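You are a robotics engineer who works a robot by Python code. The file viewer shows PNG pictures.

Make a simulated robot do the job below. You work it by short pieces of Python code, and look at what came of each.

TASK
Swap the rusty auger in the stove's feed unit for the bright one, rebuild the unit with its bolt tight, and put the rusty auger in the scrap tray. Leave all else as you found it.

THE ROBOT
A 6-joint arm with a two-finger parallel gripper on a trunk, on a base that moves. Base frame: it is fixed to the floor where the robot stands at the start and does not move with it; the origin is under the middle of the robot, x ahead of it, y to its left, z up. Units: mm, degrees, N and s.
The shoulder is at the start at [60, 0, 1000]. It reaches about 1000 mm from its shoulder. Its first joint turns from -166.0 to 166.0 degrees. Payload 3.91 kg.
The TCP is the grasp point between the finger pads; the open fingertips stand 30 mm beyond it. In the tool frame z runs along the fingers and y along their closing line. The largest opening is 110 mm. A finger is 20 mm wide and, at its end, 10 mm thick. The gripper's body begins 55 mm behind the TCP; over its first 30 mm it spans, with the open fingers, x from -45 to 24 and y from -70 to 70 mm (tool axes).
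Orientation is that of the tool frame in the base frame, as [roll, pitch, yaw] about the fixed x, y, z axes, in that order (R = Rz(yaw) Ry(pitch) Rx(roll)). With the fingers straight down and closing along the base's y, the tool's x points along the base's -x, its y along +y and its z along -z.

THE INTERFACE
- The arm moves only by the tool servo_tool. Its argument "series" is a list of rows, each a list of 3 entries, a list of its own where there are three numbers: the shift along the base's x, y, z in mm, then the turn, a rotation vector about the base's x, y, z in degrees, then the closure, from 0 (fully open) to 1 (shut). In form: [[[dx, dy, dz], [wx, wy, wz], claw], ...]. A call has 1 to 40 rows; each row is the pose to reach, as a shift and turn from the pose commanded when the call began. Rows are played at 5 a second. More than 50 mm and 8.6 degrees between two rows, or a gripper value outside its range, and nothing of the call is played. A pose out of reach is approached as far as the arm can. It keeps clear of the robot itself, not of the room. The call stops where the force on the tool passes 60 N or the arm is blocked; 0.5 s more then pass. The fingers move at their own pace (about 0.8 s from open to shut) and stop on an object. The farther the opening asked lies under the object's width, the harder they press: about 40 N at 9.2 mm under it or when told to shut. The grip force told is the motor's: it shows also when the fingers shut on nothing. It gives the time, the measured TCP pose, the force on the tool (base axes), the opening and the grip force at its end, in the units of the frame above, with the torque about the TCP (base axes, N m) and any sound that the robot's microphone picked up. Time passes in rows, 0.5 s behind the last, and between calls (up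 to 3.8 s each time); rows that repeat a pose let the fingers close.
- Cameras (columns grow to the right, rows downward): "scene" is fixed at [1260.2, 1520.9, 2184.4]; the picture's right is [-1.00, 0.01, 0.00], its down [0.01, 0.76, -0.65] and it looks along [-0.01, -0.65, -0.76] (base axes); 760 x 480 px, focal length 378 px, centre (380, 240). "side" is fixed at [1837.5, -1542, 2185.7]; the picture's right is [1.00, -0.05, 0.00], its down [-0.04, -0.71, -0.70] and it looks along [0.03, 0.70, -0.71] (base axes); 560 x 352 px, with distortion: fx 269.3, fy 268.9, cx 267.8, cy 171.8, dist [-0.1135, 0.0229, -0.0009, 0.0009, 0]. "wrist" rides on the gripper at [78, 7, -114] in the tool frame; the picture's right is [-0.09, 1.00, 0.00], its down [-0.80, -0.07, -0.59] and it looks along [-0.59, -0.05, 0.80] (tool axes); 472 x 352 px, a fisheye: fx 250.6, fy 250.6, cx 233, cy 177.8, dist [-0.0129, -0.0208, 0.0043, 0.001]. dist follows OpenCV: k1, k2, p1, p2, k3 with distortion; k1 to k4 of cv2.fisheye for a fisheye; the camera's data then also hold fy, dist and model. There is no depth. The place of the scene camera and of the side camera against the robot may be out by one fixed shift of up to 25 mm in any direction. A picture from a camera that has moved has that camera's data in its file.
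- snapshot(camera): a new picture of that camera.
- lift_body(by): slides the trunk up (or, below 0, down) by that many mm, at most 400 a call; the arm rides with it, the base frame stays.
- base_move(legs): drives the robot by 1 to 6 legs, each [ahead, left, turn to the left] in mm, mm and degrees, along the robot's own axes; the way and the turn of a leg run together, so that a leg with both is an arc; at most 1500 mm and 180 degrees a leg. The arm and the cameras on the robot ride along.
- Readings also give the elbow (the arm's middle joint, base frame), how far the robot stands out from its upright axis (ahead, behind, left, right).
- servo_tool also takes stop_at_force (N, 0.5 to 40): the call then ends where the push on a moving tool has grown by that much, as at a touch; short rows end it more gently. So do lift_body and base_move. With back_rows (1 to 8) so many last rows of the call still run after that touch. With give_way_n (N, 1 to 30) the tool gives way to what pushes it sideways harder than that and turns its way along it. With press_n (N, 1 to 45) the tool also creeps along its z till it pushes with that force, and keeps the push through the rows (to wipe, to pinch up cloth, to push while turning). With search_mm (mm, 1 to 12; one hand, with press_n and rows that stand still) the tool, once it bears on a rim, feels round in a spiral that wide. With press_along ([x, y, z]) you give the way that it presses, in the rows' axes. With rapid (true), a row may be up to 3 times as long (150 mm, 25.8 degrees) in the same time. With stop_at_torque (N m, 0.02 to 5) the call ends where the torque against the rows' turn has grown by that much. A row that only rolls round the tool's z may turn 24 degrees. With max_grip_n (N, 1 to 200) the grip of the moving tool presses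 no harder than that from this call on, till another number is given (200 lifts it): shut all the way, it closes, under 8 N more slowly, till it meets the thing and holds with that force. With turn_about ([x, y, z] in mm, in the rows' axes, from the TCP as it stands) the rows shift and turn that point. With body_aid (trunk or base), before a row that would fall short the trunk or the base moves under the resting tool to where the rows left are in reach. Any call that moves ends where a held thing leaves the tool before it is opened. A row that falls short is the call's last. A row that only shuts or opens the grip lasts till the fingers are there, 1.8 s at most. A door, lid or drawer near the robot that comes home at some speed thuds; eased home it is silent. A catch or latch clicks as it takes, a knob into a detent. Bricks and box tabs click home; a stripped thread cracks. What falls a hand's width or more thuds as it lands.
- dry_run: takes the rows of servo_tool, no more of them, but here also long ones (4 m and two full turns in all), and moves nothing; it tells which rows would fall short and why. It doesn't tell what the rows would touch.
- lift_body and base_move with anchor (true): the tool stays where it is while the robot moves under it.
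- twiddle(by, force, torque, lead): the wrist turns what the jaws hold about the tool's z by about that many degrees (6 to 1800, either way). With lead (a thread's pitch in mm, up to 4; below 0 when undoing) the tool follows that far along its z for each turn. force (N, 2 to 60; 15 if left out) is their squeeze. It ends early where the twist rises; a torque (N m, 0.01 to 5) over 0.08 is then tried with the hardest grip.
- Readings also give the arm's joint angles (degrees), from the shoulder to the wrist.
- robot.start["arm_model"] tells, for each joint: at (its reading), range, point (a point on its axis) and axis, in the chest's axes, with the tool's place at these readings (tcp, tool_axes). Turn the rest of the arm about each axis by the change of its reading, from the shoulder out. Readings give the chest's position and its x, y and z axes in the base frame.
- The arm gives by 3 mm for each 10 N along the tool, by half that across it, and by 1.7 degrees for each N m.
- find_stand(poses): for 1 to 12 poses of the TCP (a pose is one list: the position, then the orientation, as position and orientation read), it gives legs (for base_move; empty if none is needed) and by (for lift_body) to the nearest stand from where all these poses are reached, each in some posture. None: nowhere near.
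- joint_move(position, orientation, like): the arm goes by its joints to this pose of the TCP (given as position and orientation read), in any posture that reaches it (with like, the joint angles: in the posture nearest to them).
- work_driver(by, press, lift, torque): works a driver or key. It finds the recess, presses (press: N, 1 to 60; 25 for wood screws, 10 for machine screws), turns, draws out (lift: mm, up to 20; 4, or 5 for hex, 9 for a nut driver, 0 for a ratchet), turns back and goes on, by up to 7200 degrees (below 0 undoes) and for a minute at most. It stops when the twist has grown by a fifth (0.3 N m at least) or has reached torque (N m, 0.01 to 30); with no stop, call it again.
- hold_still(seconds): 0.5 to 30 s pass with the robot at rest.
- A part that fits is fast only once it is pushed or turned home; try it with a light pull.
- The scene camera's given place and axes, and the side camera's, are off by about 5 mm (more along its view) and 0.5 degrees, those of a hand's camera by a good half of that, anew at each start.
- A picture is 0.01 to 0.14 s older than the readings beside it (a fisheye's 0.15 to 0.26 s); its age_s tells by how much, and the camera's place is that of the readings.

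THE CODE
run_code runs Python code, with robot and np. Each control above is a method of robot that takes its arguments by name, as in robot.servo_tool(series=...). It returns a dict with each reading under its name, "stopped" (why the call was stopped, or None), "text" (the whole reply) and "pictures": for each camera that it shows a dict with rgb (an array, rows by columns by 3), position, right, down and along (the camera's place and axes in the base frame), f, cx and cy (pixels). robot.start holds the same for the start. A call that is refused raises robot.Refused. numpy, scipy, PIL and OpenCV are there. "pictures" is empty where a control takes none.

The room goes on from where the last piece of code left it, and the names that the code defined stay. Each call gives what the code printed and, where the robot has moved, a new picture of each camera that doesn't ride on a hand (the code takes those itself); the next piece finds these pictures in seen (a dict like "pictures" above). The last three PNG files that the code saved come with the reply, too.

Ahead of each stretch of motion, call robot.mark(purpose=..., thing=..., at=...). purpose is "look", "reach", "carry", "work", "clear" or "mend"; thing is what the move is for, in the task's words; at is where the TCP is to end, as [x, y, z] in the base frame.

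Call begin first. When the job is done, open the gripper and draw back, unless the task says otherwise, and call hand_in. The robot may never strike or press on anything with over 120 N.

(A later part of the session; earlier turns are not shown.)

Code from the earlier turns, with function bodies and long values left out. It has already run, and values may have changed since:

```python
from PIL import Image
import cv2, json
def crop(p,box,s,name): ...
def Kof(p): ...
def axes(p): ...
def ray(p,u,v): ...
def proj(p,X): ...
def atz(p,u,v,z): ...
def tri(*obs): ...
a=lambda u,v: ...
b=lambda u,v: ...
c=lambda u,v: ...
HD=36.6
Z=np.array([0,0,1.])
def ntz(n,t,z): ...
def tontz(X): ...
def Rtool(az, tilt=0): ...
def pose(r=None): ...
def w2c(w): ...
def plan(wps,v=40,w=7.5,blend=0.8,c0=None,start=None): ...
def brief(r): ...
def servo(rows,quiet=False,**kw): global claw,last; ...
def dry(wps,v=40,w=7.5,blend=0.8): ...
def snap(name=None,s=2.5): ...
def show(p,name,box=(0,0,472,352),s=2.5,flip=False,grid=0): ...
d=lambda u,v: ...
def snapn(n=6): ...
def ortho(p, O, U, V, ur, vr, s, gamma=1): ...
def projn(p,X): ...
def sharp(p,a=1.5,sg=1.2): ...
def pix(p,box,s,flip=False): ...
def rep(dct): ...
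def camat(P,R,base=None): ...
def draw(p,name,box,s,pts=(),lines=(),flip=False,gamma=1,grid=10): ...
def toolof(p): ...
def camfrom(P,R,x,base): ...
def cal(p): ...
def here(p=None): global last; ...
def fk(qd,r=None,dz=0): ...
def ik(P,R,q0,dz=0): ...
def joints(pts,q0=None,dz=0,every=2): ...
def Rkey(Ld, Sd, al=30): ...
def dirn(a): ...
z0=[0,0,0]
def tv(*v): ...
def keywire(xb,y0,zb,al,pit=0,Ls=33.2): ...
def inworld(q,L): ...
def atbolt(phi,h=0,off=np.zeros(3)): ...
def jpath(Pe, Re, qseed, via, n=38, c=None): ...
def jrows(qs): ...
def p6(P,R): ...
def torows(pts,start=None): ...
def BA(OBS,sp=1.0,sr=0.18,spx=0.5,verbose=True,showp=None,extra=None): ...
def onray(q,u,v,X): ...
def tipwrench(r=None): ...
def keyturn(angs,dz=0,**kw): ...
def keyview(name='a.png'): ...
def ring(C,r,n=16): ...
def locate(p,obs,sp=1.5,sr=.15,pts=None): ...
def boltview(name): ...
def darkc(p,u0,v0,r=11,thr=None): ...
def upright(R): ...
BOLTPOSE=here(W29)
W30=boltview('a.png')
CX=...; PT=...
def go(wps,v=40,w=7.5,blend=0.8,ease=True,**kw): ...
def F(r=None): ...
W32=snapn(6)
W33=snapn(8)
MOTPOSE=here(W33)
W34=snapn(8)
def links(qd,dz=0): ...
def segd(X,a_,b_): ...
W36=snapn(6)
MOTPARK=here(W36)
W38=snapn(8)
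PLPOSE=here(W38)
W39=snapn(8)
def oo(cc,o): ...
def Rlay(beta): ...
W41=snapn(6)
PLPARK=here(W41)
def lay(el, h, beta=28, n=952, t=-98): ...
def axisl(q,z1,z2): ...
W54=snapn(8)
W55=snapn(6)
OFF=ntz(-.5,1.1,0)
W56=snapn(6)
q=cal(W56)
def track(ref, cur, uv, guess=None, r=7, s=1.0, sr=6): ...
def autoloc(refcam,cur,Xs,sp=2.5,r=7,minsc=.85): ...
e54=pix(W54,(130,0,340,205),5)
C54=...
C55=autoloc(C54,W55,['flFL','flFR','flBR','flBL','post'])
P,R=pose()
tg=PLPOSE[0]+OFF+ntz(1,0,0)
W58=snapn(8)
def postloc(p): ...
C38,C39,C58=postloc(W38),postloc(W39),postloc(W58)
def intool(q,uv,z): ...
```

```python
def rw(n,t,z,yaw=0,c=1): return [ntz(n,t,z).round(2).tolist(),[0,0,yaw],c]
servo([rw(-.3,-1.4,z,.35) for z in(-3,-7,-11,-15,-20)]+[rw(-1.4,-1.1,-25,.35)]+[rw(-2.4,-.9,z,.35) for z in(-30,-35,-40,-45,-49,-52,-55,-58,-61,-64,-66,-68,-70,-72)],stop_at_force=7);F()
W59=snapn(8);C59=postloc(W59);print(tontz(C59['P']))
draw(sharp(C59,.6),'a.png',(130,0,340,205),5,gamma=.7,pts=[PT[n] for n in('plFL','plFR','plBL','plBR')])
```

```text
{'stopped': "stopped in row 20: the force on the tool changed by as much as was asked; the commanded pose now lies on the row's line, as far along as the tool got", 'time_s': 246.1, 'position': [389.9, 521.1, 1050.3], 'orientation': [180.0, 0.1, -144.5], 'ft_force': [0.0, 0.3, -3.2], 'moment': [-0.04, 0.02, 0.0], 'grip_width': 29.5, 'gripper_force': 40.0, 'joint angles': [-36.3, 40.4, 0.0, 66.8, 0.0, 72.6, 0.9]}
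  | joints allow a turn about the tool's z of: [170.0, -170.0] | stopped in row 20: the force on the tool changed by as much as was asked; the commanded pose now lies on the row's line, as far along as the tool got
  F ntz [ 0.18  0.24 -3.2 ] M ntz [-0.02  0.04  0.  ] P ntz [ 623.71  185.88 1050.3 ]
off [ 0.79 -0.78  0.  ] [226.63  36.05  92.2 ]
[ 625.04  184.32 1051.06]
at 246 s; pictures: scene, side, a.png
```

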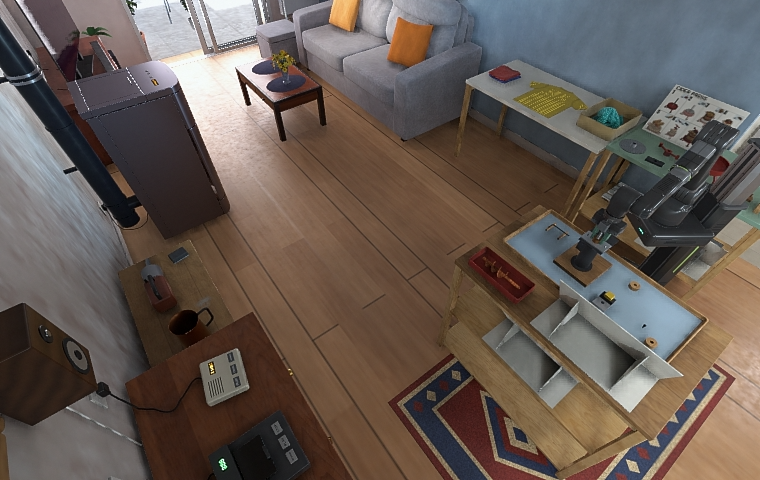

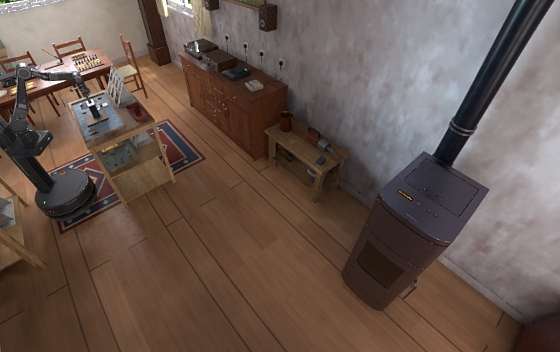

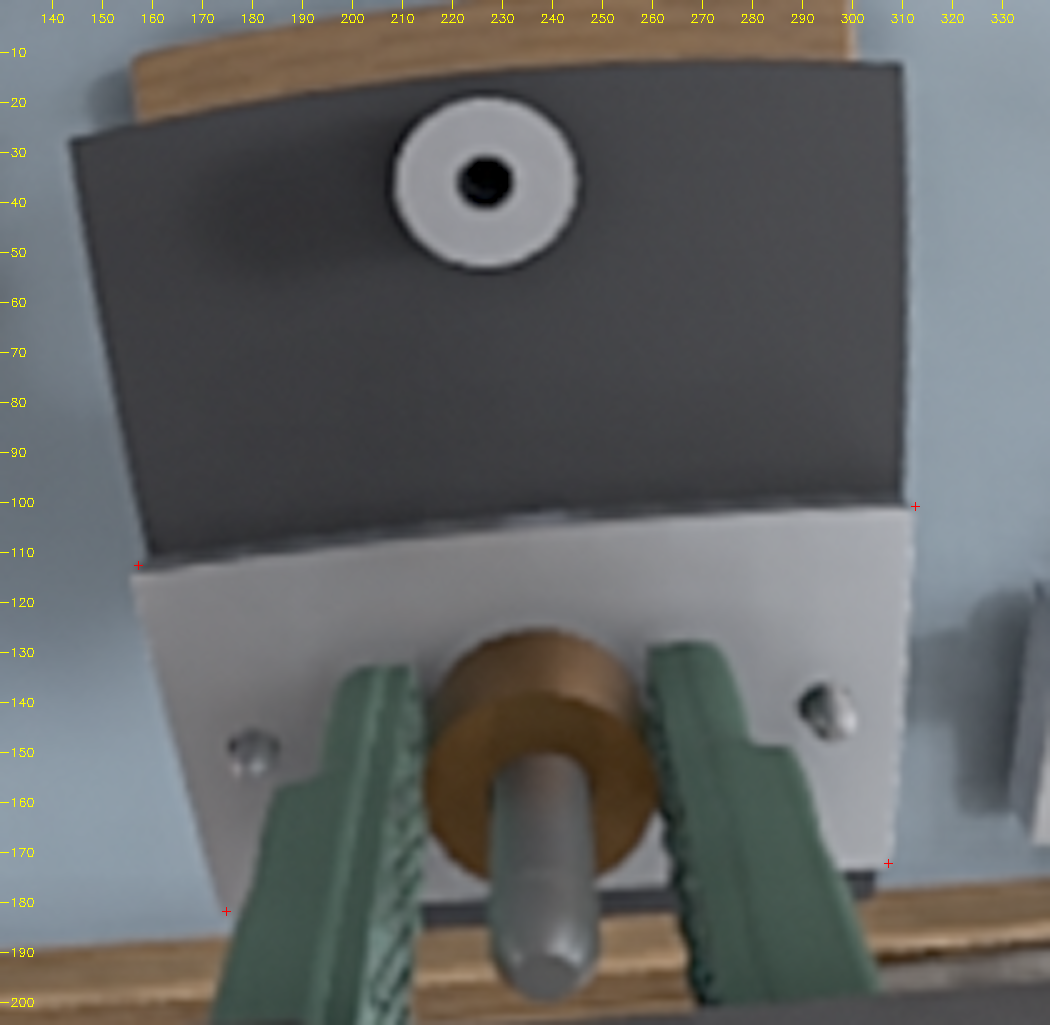

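```python
servo([[[0,0,-3.2],z0,1]]);F()
robot.mark(purpose='clear',thing="feed unit's bearing plate",at=(pose()[0]+70*Z).tolist())
servo([[[0,0,1],z0,w2c(42)],[[0,0,1],z0,w2c(44)]],quiet=True);F()
W60=snapn(6);C60=postloc(W60);draw(sharp(C60,.6),'b.png',(130,0,340,205),4,gamma=.7,pts=[PT[n] for n in('plFL','plFR','plBL','plBR')])
P,R=pose();OFF=ntz(.3,.6,0)
robot.mark(purpose='reach',thing="feed unit's motor",at=(MOTPARK[0]+OFF).tolist())
go([(P+72*Z,None,w2c(52),35),(ntz(695,325,1105),MOTPARK[1],w2c(76)),(MOTPARK[0]+OFF+110*Z,),(MOTPARK[0]+OFF+8*Z,None,w2c(72),30)],v=45)
W61=snapn(6);q=cal(W61);print(tontz(q['P']),tontz(MOTPARK[0]),q['R'].as_euler('xyz',degrees=True))
draw(sharp(q,.6),'a.png',(130,0,340,205),4,gamma=.7)
for p in(W36,W61):
    cd=darkc(p,228,49,9);q=cal(p);print(cd,q['R'].inv().apply(atz(q,cd[0],cd[1],849)-q['P']))
```

```text
{'stopped': None, 'time_s': 246.5, 'position': [389.9, 521.1, 1050.2], 'orientation': [-179.9, 0.1, -144.5], 'ft_force': [0.4, -1.0, 5.9], 'moment': [-0.12, 0.07, -0.08], 'grip_width': 29.5, 'gripper_force': 39.8, 'joint angles': [-36.3, 40.5, 0.0, 66.7, 0.0, 72.6, 0.9]}
  | joints allow a turn about the tool's z of: [170.0, -170.0]
  F ntz [-0.28 -1.04  5.9 ] M ntz [-0.05  0.13 -0.08] P ntz [ 623.71  185.88 1050.2 ]
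  F ntz [0.42 1.06 0.1 ] M ntz [-0.02  0.01  0.01] P ntz [ 622.89  185.62 1047.9 ]
off [ 0.7 -0.2  0. ] [226.65  36.    95.94]
{'stopped': None, 'time_s': 251.7, 'position': [366.9, 717.8, 883.7], 'orientation': [-179.4, -0.3, -144.3], 'ft_force': [-0.2, -0.9, 0.8], 'moment': [-0.02, -0.02, 0.0], 'grip_width': 72.5, 'gripper_force': 0.0, 'joint angles': [-51.0, 64.2, 0.0, 49.9, -0.6, 66.1, 15.5]}
  | joints allow a turn about the tool's z of: [150.0, -180.0]
[722.51 356.26 883.81] [721.19 355.4  876.77] [-179.39   -0.13 -144.31]
[227.83  49.97 104.05] [62.99  0.2  27.91]
[227.34  46.95  94.48] [64.07 -0.11 34.95]
at 252 s; pictures: scene, side, b.png, a.png
```

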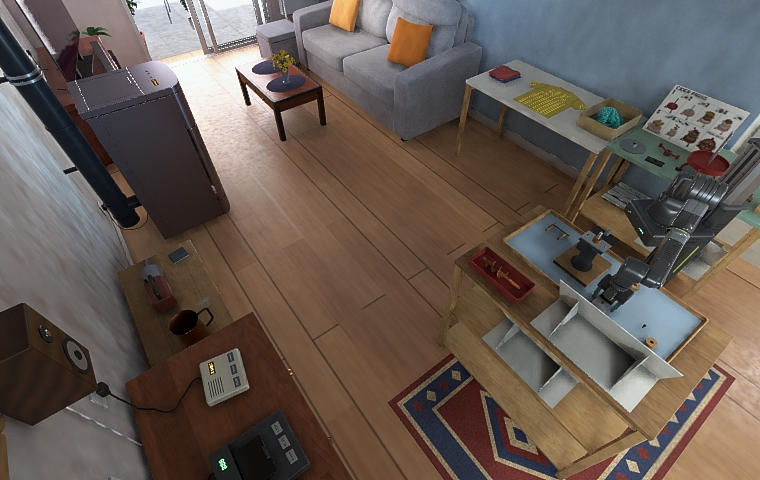

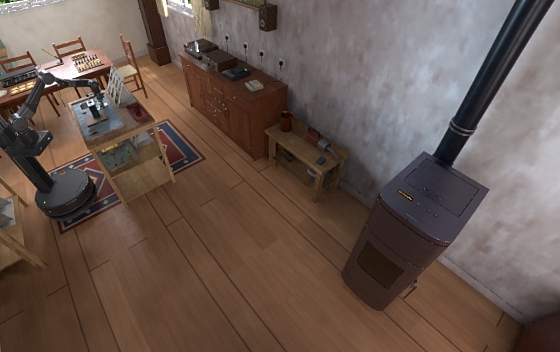

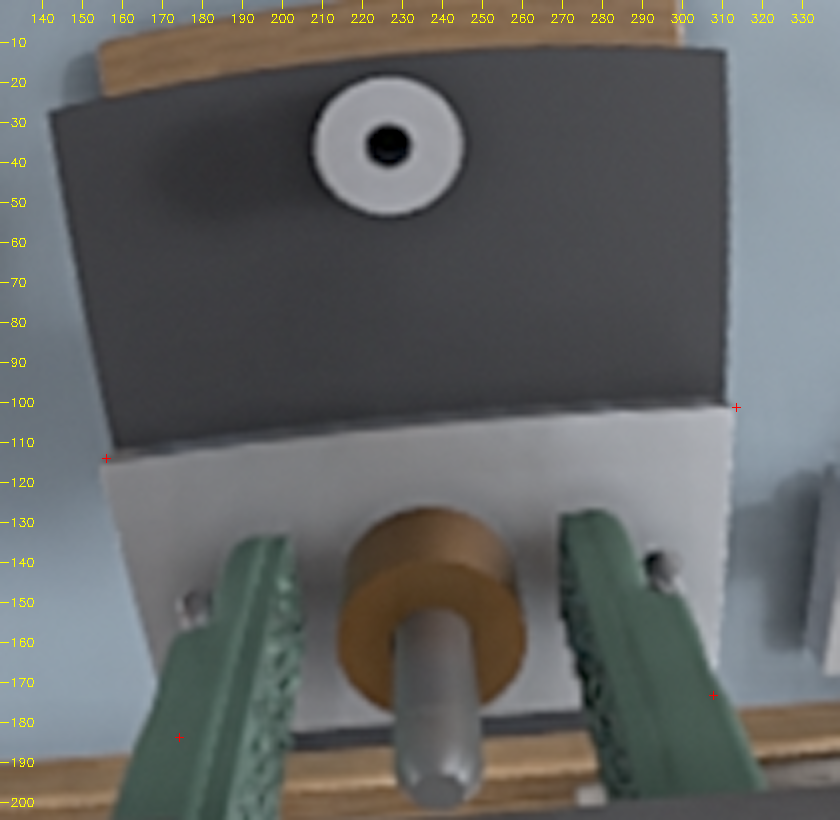

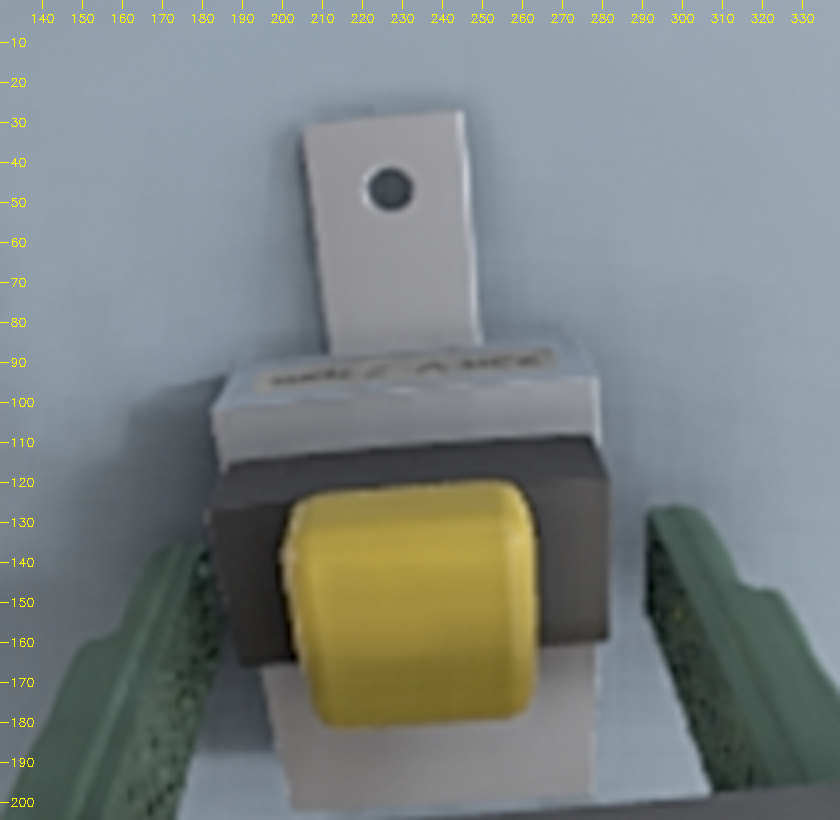

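```python
P,R=here(W61);up_=upright(R).round(2).tolist()
servo([[tv(1.1,-.6,5),up_,w2c(66)],[tv(1.1,-.6,7),up_,w2c(64)]]+[[tv(1.1,-.6,7),up_,1]]*3,turn_about=tv(0,0,20));F()
W62=snapn(4);P,R=pose()
robot.mark(purpose='carry',thing="feed unit's motor",at=(MOTPOSE[0]+OFF).tolist())
tg=MOTPOSE[0]+OFF+2*Z
go([(P+20*Z,None,None,15),(ntz(718,350,1030),),(ntz(685,315,1122),MOTPOSE[1]),(tg+58*Z,),(tg+43*Z,None,None,15)],v=40);F()
W63=snapn(8);q=cal(W63);print(tontz(q['P']),q['R'].as_euler('xyz',degrees=True))
print('in hand',[ (track(W34,W63,uv,r=6)[0]-uv).round(2) for uv in((204,32.3),(247.6,28),(203,134),(267,131),(212,193))])
draw(sharp(q,.6),'a.png',(130,0,340,205),5,gamma=.7)
for p in(W33,W34,W63):
    q=cal(p);print(tontz(q['P']),q['R'].as_euler('xyz',degrees=True))
```

```text
{'stopped': None, 'time_s': 253.3, 'position': [366.0, 715.2, 876.6], 'orientation': [-179.9, 0.3, -144.3], 'ft_force': [0.1, 0.6, 0.7], 'mean force': [0.1, 0.07, 0.54], 'moment': [-0.24, 0.38, 0.01], 'grip_width': 55.6, 'gripper_force': 40.1, 'joint angles': [-50.8, 64.2, 0.0, 51.0, 0.0, 64.4, 15.1]}
  | mean force: [0.1, 0.07, 0.54] | joints allow a turn about the tool's z of: [150.0, -180.0]
  F ntz [ 0.12 -0.    0.54] M ntz [0.03 0.45 0.01] P ntz [720.25 355.96 876.6 ]
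{'stopped': None, 'time_s': 256.5, 'position': [385.0, 516.6, 1113.4], 'orientation': [179.6, -0.4, -144.7], 'ft_force': [-0.3, 0.4, -5.9], 'moment': [0.02, -0.01, -0.02], 'grip_width': 55.6, 'gripper_force': 40.2, 'joint angles': [-36.2, 36.5, 0.0, 62.5, 0.3, 81.2, 0.9]}
  | joints allow a turn about the tool's z of: [170.0, -170.0]
  F ntz [-0.   0.5 -5.9] M ntz [ 0.01 -0.02 -0.02] P ntz [ 617.09  185.19 1113.4 ]
[ 616.32  184.95 1113.44] [ 179.73   -0.39 -144.79]
in hand [array([0.5 , 1.38]), array([0.88, 1.75]), array([0.12, 3.25]), array([0.12, 3.12]), array([0.25, 3.  ])]
[ 615.18  186.84 1068.41] [ 179.85   -0.2  -144.94]
[ 615.32  186.65 1119.09] [ 179.76   -0.28 -144.88]
[ 616.32  184.95 1113.44] [ 179.73   -0.39 -144.79]
at 257 s; pictures: scene, side, a.png
```

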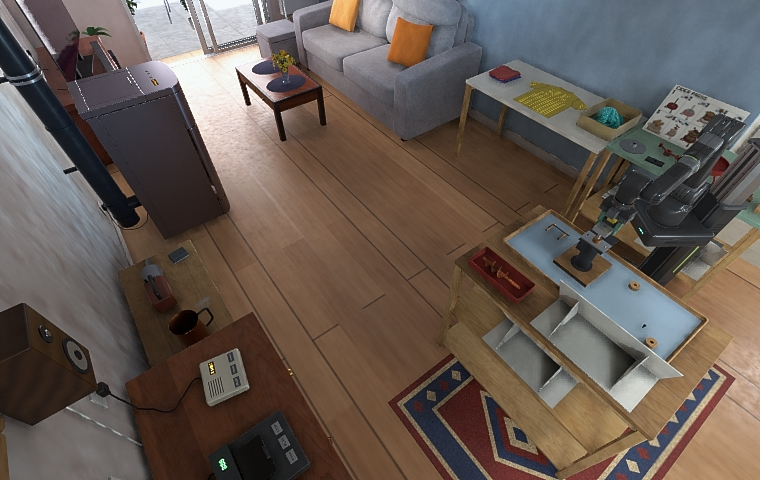

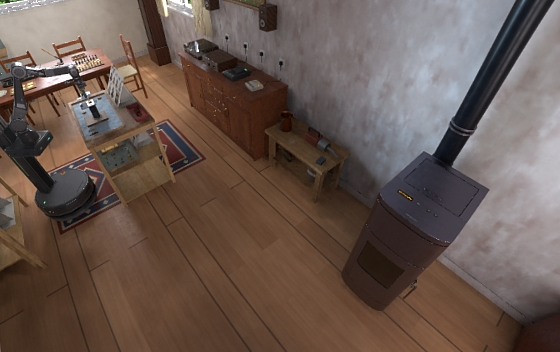

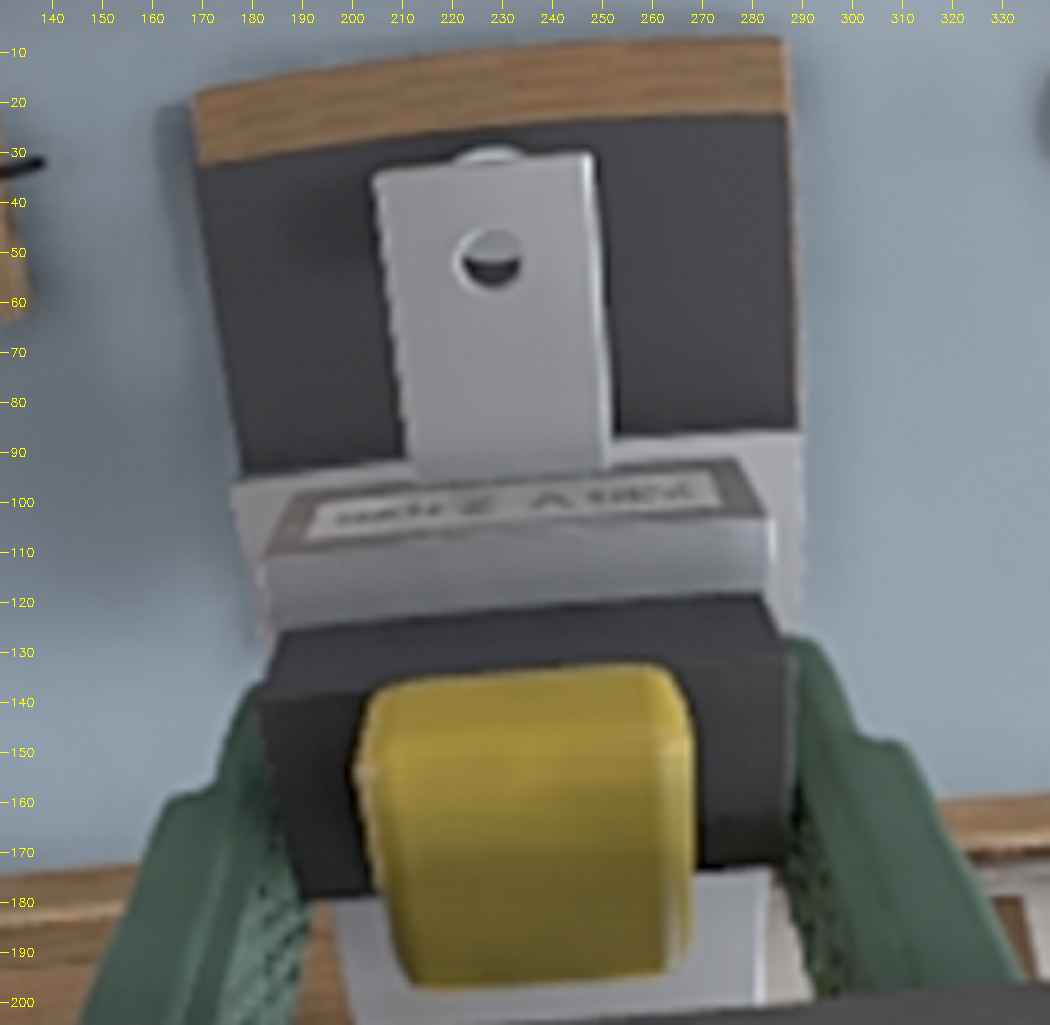

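```python
res={}
for nm,p,hole,pf,pb in(('old',W34,(227.3,49.7),None,(227.0,53.3)),('now',W63,(227.9,51.3),(227.6,28.7),(228,51.6))):
    q=cal(p);th=q['P']+q['R'].apply(intool(q,hole,28.5));back=atz(q,*pb,1034.5)
    fl=[atz(q,*uv,1008.3) for uv in(((168.3,34),(285,23)) if nm=='old' else ((167.8,32.7),(286.6,22.3)))]
    pl=[atz(q,*uv,1014.7) for uv in(((176.3,95.7),(289.7,86.2)) if nm=='old' else ((175.7,96),(290.7,86.2)))]
    print(nm,'hole',tontz(th),'post back',tontz(back),'front',pf and tontz(atz(q,*pf,1034.5)),'hole-flange',tontz(th-np.mean(fl,0)),'hole-plate',tontz(th-np.mean(pl,0)),'yaw',np.degrees(np.arctan2(*tontz(fl[1]-fl[0])[:2])),np.degrees(np.arctan2(*tontz(pl[1]-pl[0])[:2])))
```

```text
old hole [ 552.09  188.3  1090.9 ] post back [ 561.52  186.15 1034.5 ] front None hole-flange [13.11  0.63 82.6 ] hole-plate [-46.36   1.72  76.2 ] yaw 1.2651287063412644 1.4676198660045554
now hole [ 554.05  186.75 1085.36] post back [ 560.38  185.5  1034.5 ] front [ 541.84  187.35 1034.5 ] hole-flange [15.32  0.1  77.06] hole-plate [-43.75   1.52  70.66] yaw 1.5261749949144756 1.2840434605850626
at 257 s; pictures: none, as the robot has not moved
```

```python
servo([rw(-2.5,-.3,z) for z in(-3,-7,-10,-13,-16,-20,-25,-30,-35,-39,-42,-44,-46,-48,-50,-52)],stop_at_force=9);F()
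W64=snapn(8);q=cal(W64);print(tontz(q['P']))
draw(sharp(q,.6),'a.png',(130,0,340,205),4,gamma=.7)
def side(ps,box,s,name,gamma=.6):
    ims=[]
    for p in ps: draw(sharp(p,.5),name,box,s,gamma=gamma);ims.append(np.array(Image.open(name)))
    Image.fromarray(np.hstack(ims)).save(name)
side([W32,W33,W64],(214,36,242,64),18,'b.png')
```

```text
{'stopped': "stopped in row 16: the force on the tool changed by as much as was asked; the commanded pose now lies on the row's line, as far along as the tool got", 'time_s': 260.4, 'position': [382.0, 515.6, 1066.4], 'orientation': [179.9, 0.0, -144.8], 'ft_force': [-0.1, -0.1, -3.9], 'moment': [0.05, -0.07, 0.03], 'grip_width': 55.6, 'gripper_force': 39.8, 'joint angles': [-36.3, 38.2, 0.0, 67.5, 0.2, 74.1, 1.1]}
  | joints allow a turn about the tool's z of: [170.0, -170.0] | stopped in row 16: the force on the tool changed by as much as was asked; the commanded pose now lies on the row's line, as far along as the tool got
  F ntz [-0.14 -0.02 -3.9 ] M ntz [-0.   -0.09  0.03] P ntz [ 614.09  186.17 1066.4 ]
[ 613.6   186.21 1067.09]
at 260 s; pictures: scene, side, a.png, b.png
```

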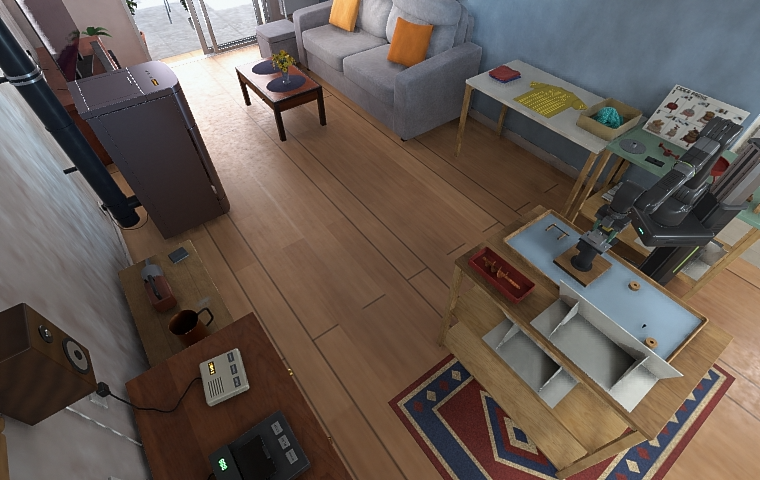

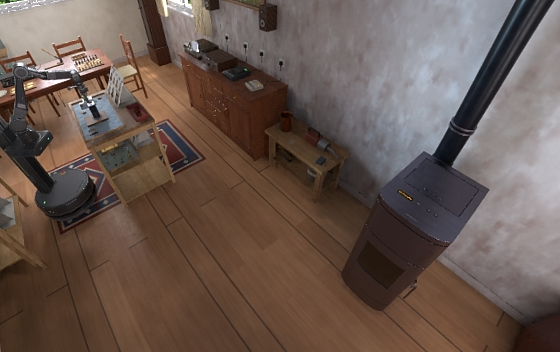

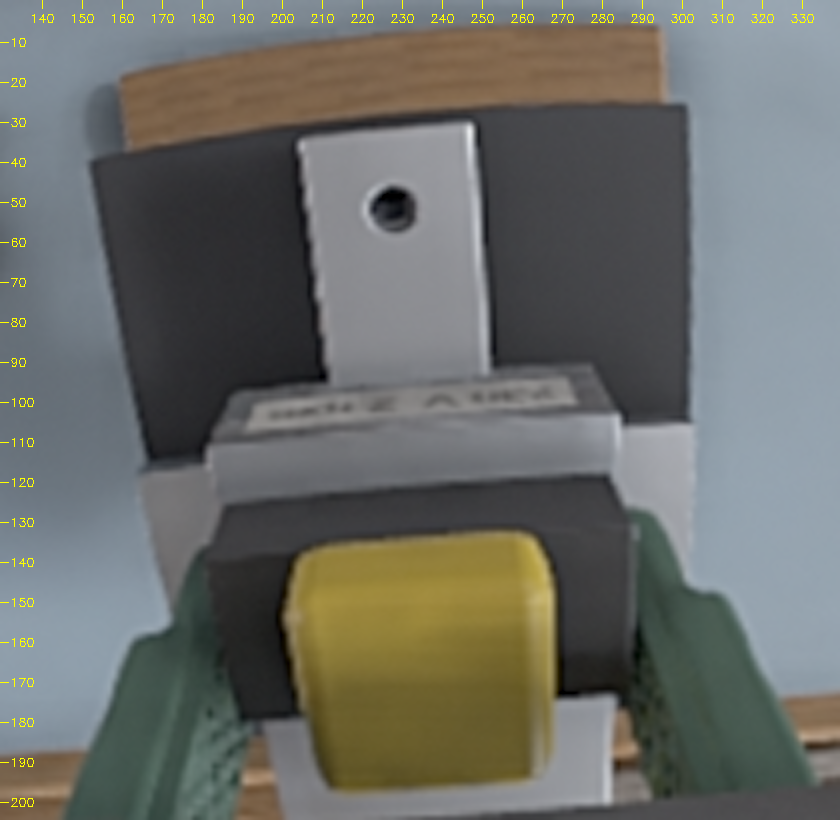

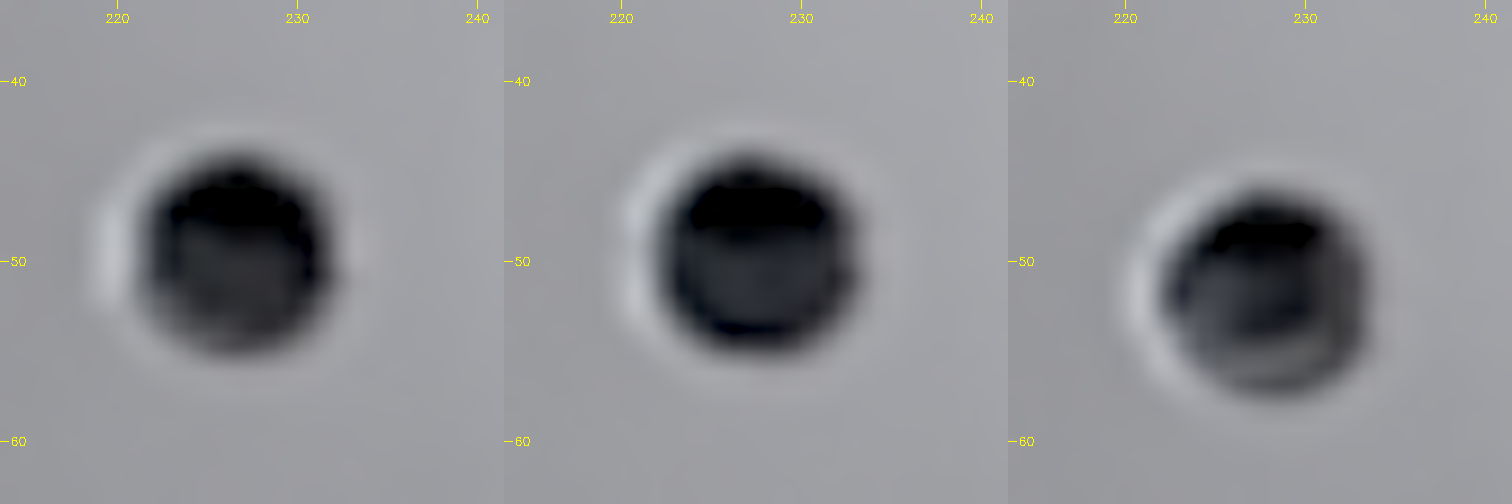

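```python
servo([rw(-.8,-.1,.5),rw(-.8,-.1,-1),rw(-.8,-.1,-2.5)]);F()
W65=snapn(6)
robot.mark(purpose='clear',thing="feed unit's motor",at=(pose()[0]+75*Z).tolist())
servo([[[0,0,.5],z0,w2c(68)],[[0,0,.5],z0,w2c(70)]],quiet=True);F()
W66=snapn(8);side([W32,W65,W66],(214,36,242,64),18,'b.png');side([W32,W66],(140,10,315,205),4,'a.png')
```

```text
{'stopped': None, 'time_s': 261.2, 'position': [380.6, 514.3, 1067.0], 'orientation': [179.5, 0.0, -144.8], 'ft_force': [-0.6, -0.6, 1.0], 'moment': [0.05, -0.22, -0.03], 'grip_width': 55.6, 'gripper_force': 40.4, 'joint angles': [-36.2, 38.2, 0.0, 67.5, 0.4, 74.3, 0.9]}
  | joints allow a turn about the tool's z of: [170.0, -170.0]
  F ntz [-0.84 -0.12  1.  ] M ntz [-0.09 -0.21 -0.03] P ntz [ 612.19  185.97 1067.  ]
  F ntz [ 1.02  0.36 -1.4 ] M ntz [-0.01  0.04  0.02] P ntz [ 612.97  186.01 1064.4 ]
at 264 s; pictures: scene, side, b.png, a.png
```

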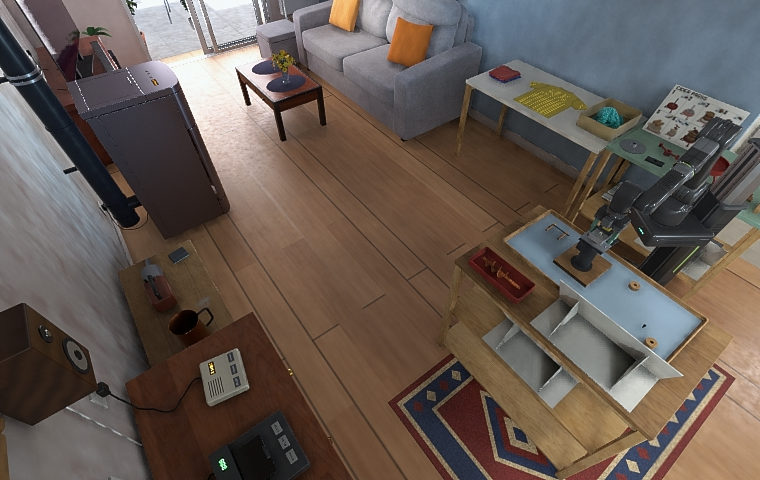

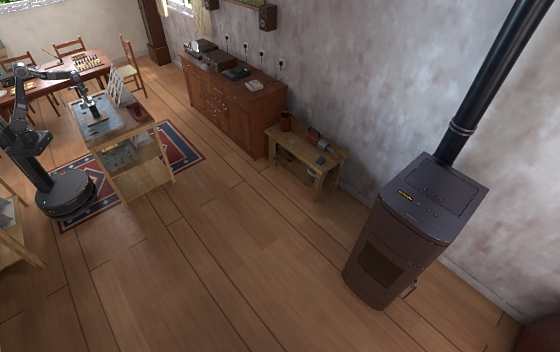

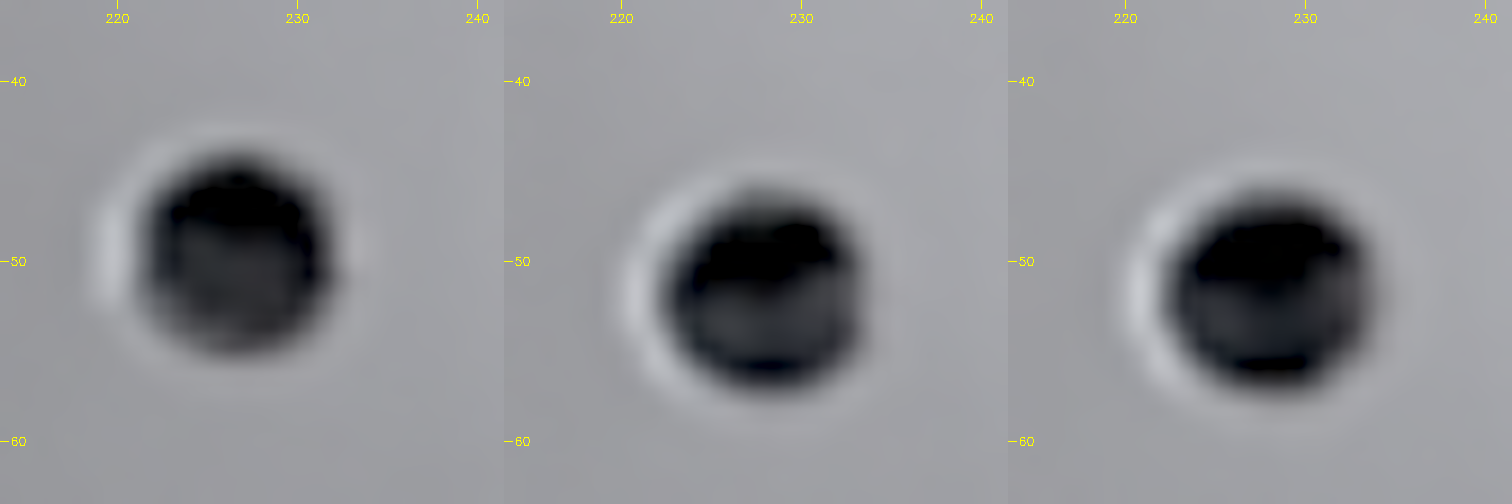

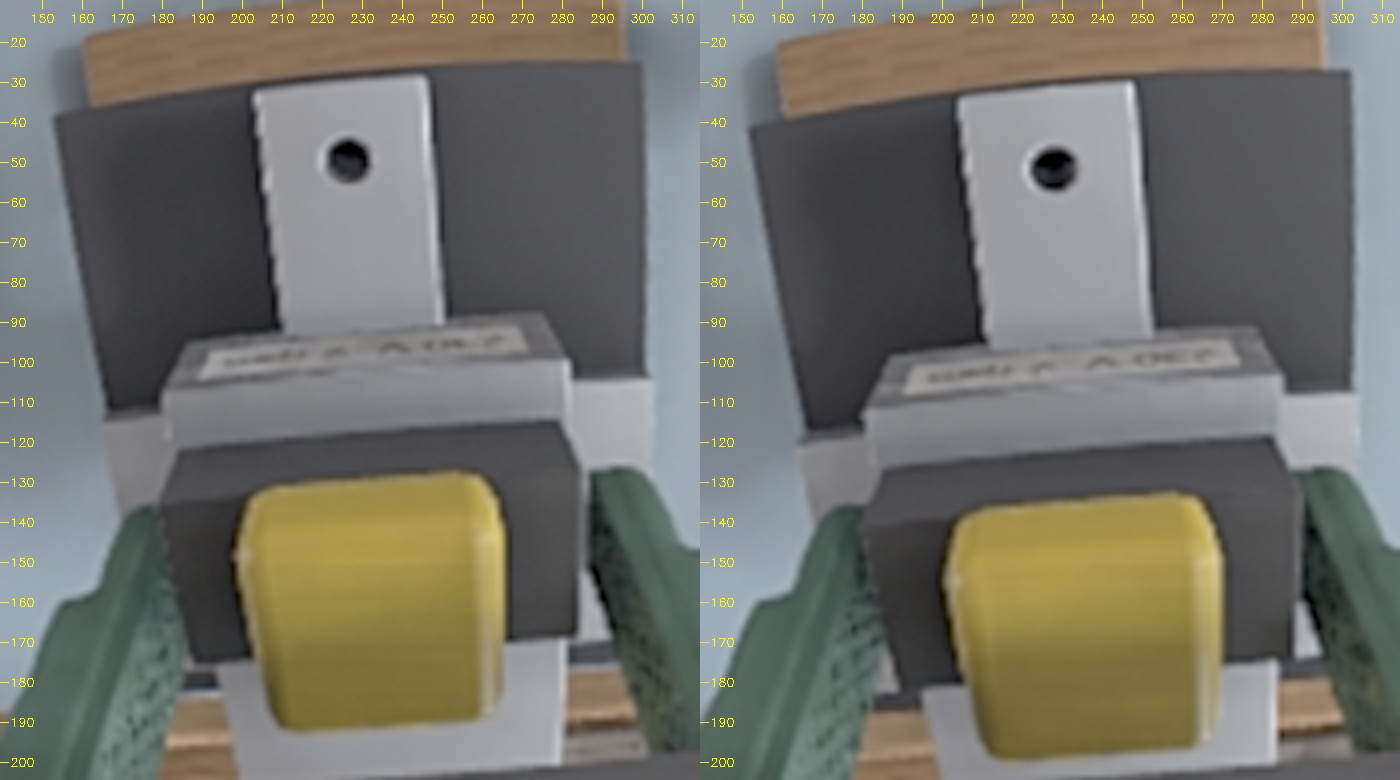

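```python
P,R=pose();tg=BOLTPOSE[0]+OFF
robot.mark(purpose='reach',thing='bolt',at=tg.tolist())
go([(P+78*Z,None,w2c(74),35),(ntz(645,320,1135),Rtool(HD+18),w2c(45)),(tg+100*Z,BOLTPOSE[1],w2c(26)),(tg+12*Z,None,w2c(24),35),(tg+2*Z,None,None,10)],v=45)
W67=boltview('a.png');print(darkc(W67,236,143,11),darkc(W30,236,144,9),tontz(tg))
```

```text
{'stopped': None, 'time_s': 267.0, 'position': [249.1, 821.4, 892.2], 'orientation': [179.8, 0.0, -98.8], 'ft_force': [1.3, -0.7, -0.4], 'moment': [-0.02, 0.0, -0.01], 'grip_width': 25.6, 'gripper_force': 0.1, 'joint angles': [-63.9, 64.7, 0.0, 47.1, 0.4, 68.1, -17.4]}
  | joints allow a turn about the tool's z of: [190.0, -150.0]
[689.11 509.39 890.94] [179.78  -0.1  -98.75]
[235.73 139.83 186.73] [236.47 144.09 185.96] [691.06 510.64 888.6 ]
at 267 s; pictures: scene, side, a.png
```

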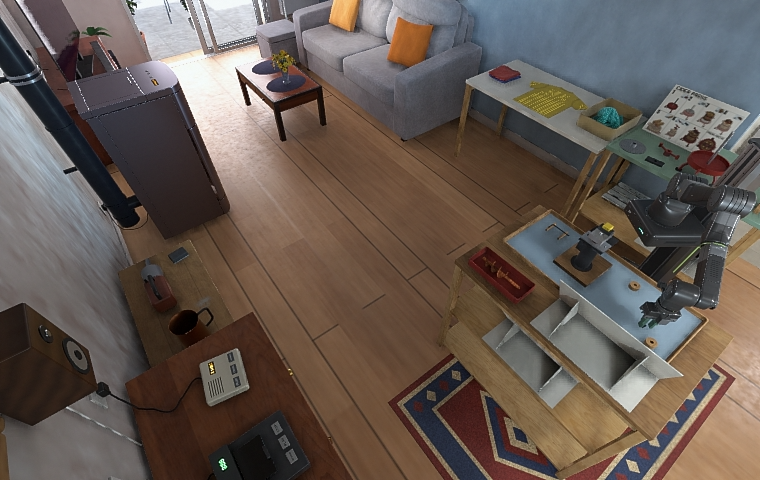

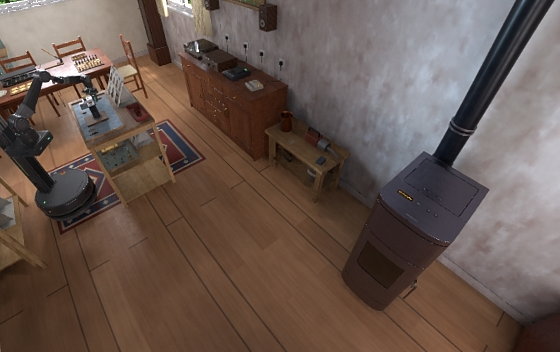

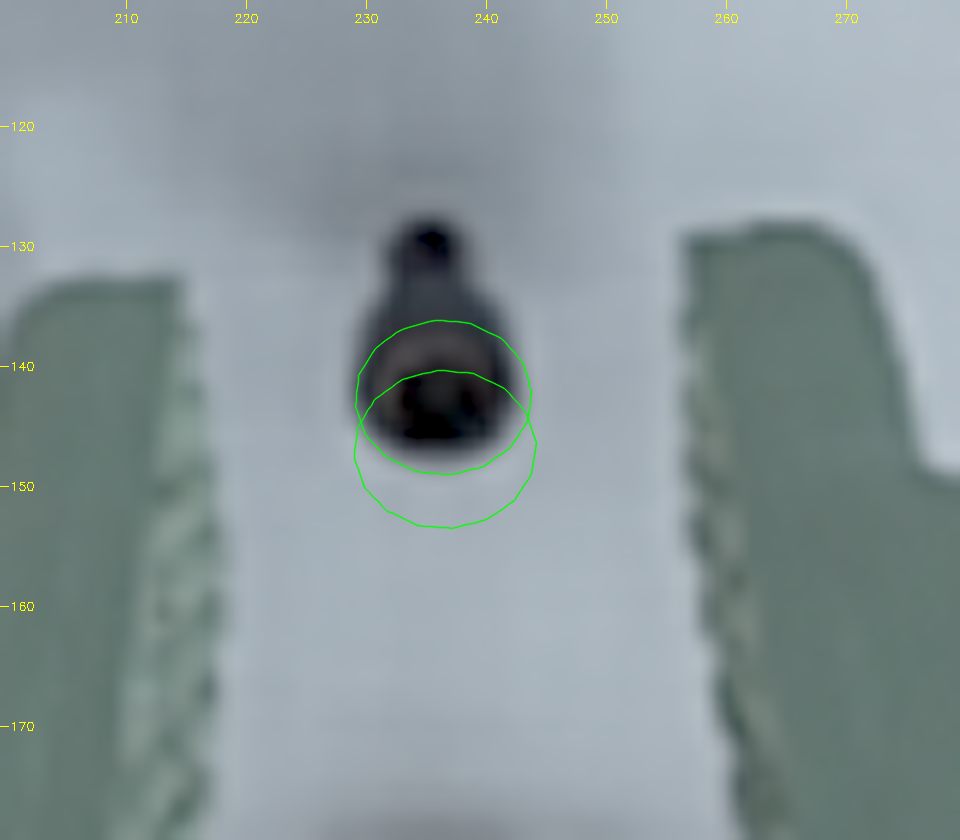

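```python
P,R=pose()
servo([[tv(2.2,-.35,2.8),z0,w2c(14)]]*2)
W68=boltview('a.png');cd=darkc(W68,236,144,9);print(cd)
if abs(cd[0]-236.47)<1.2 and abs(cd[1]-144.09)<1.5:
    d_=tv(-(cd[1]-144.09)/1.3,(cd[0]-236.47)/1.48,0)
    servo([[d_,z0,w2c(14)]]+[[d_,z0,1]]*2,max_grip_n=20);F()
    W69=boltview('b.png');print(darkc(W69,236,144,9))
```

```text
{'stopped': None, 'time_s': 267.9, 'position': [248.2, 820.0, 888.1], 'orientation': [179.6, -0.1, -98.2], 'ft_force': [-0.2, -0.3, -0.5], 'moment': [-0.02, 0.02, 0.01], 'grip_width': 13.8, 'gripper_force': 0.1, 'joint angles': [-63.8, 64.8, 0.0, 47.5, 0.4, 67.8, -18.0]}
  | joints allow a turn about the tool's z of: [190.0, -150.0]
[688.84 508.54 889.67] [179.67  -0.06 -98.21]
[236.75 145.21 188.2 ]
{'stopped': None, 'time_s': 269.2, 'position': [249.3, 819.8, 888.8], 'orientation': [-179.9, -0.1, -98.2], 'ft_force': [0.4, -0.3, -0.1], 'mean force': [0.25, 0.08, -0.41], 'moment': [0.02, 0.0, 0.0], 'grip_width': 8.4, 'gripper_force': 22.6, 'joint angles': [-64.0, 64.9, 0.0, 47.5, -0.1, 67.6, -17.6]}
  | mean force: [0.25, 0.08, -0.41] | joints allow a turn about the tool's z of: [190.0, -150.0]
  F ntz [ 0.25 -0.08 -0.41] M ntz [ 0.02 -0.01  0.  ] P ntz [688.93 509.51 888.8 ]
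[689.26 509.16 888.29] [-179.88   -0.16  -98.3 ]
[236.67 145.07 187.98]
at 269 s; pictures: scene, side, a.png, b.png
```

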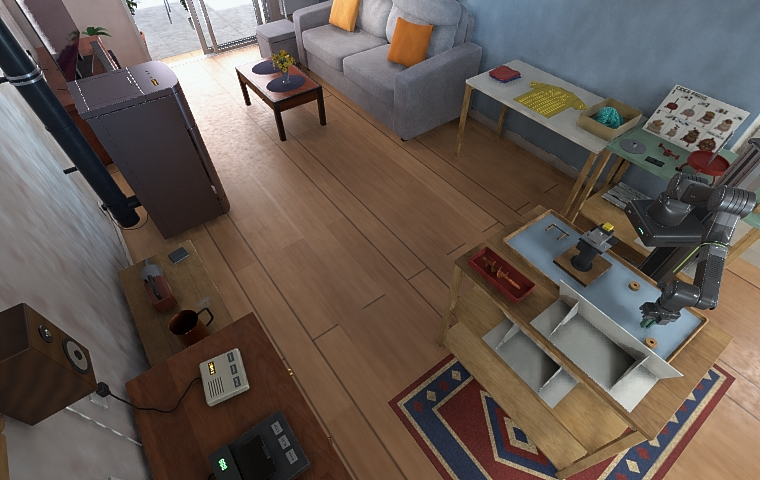

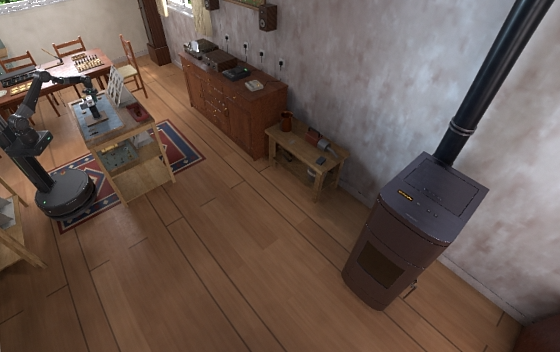

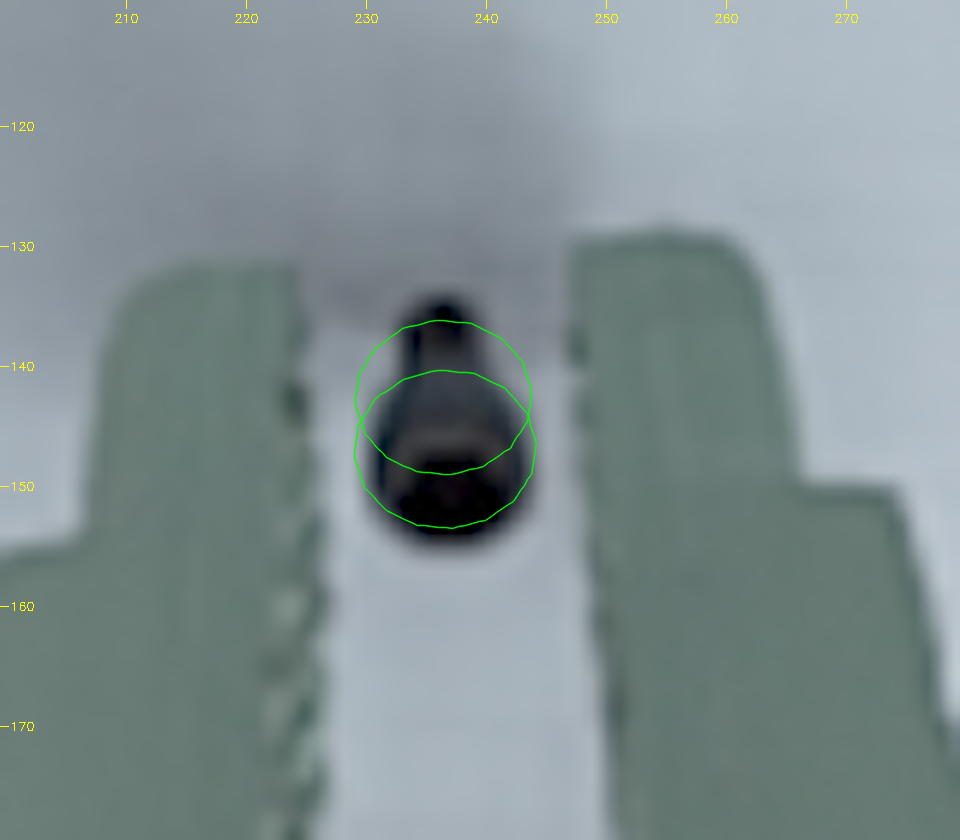

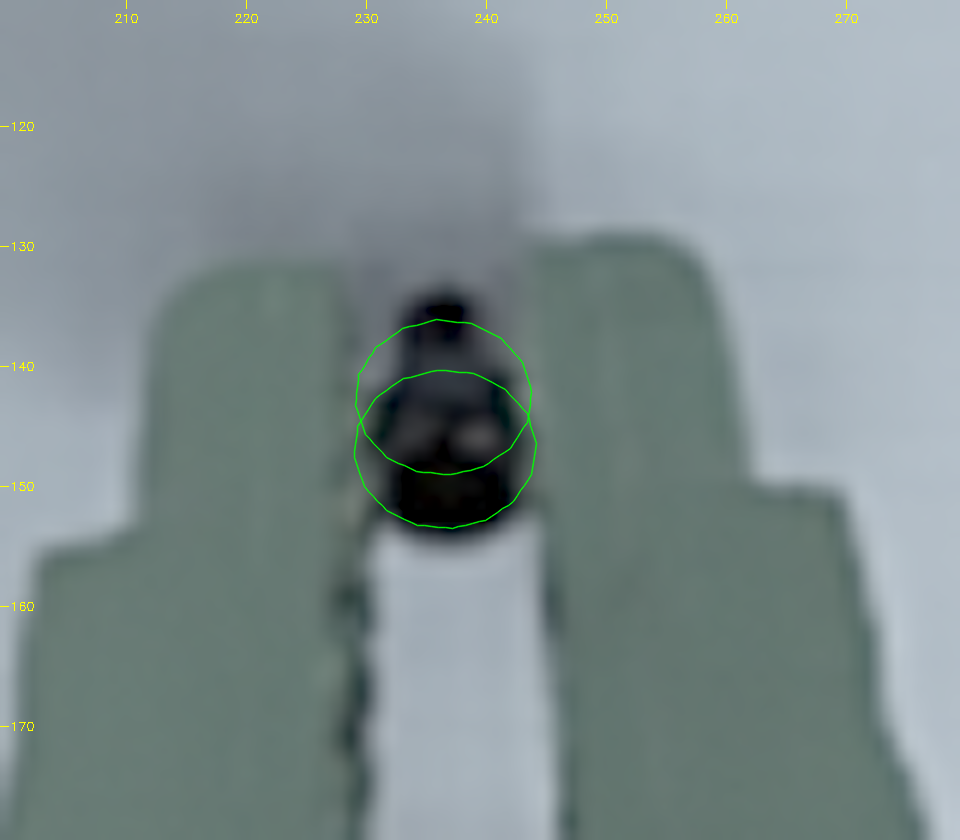

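```python
P,R=pose();BH=ntz(551.7,186.5,1039.5)
robot.mark(purpose='carry',thing='bolt',at=(BH+35*Z).tolist())
go([(P+25*Z,None,None,20),(ntz(620,390,1060),),(ntz(550,255,1112),Rtool(HD+60)),(BH+64*Z,),(BH+52*Z,None,None,12)],v=42)
W70=snapn(8);q=cal(W70);print(tontz(q['P']),q['R'].as_euler('xyz',degrees=True))
draw(sharp(q,.6),'a.png',(180,80,290,170),10,pts=[PT[n] for n in('tabL','tabR','flFL','flFR')]+[BH],gamma=.55)
```

```text
{'stopped': None, 'time_s': 272.8, 'position': [332.2, 478.8, 1090.7], 'orientation': [179.7, 0.4, -83.6], 'ft_force': [0.6, 0.3, -0.8], 'moment': [0.01, 0.0, -0.01], 'grip_width': 8.4, 'gripper_force': 22.7, 'joint angles': [-36.2, 29.7, 0.0, 77.1, 0.4, 73.3, -60.3]}
  | joints allow a turn about the tool's z of: [230.0, -110.0]
[ 552.49  185.39 1090.42] [179.74   0.26 -83.69]
at 273 s; pictures: scene, side, a.png
```

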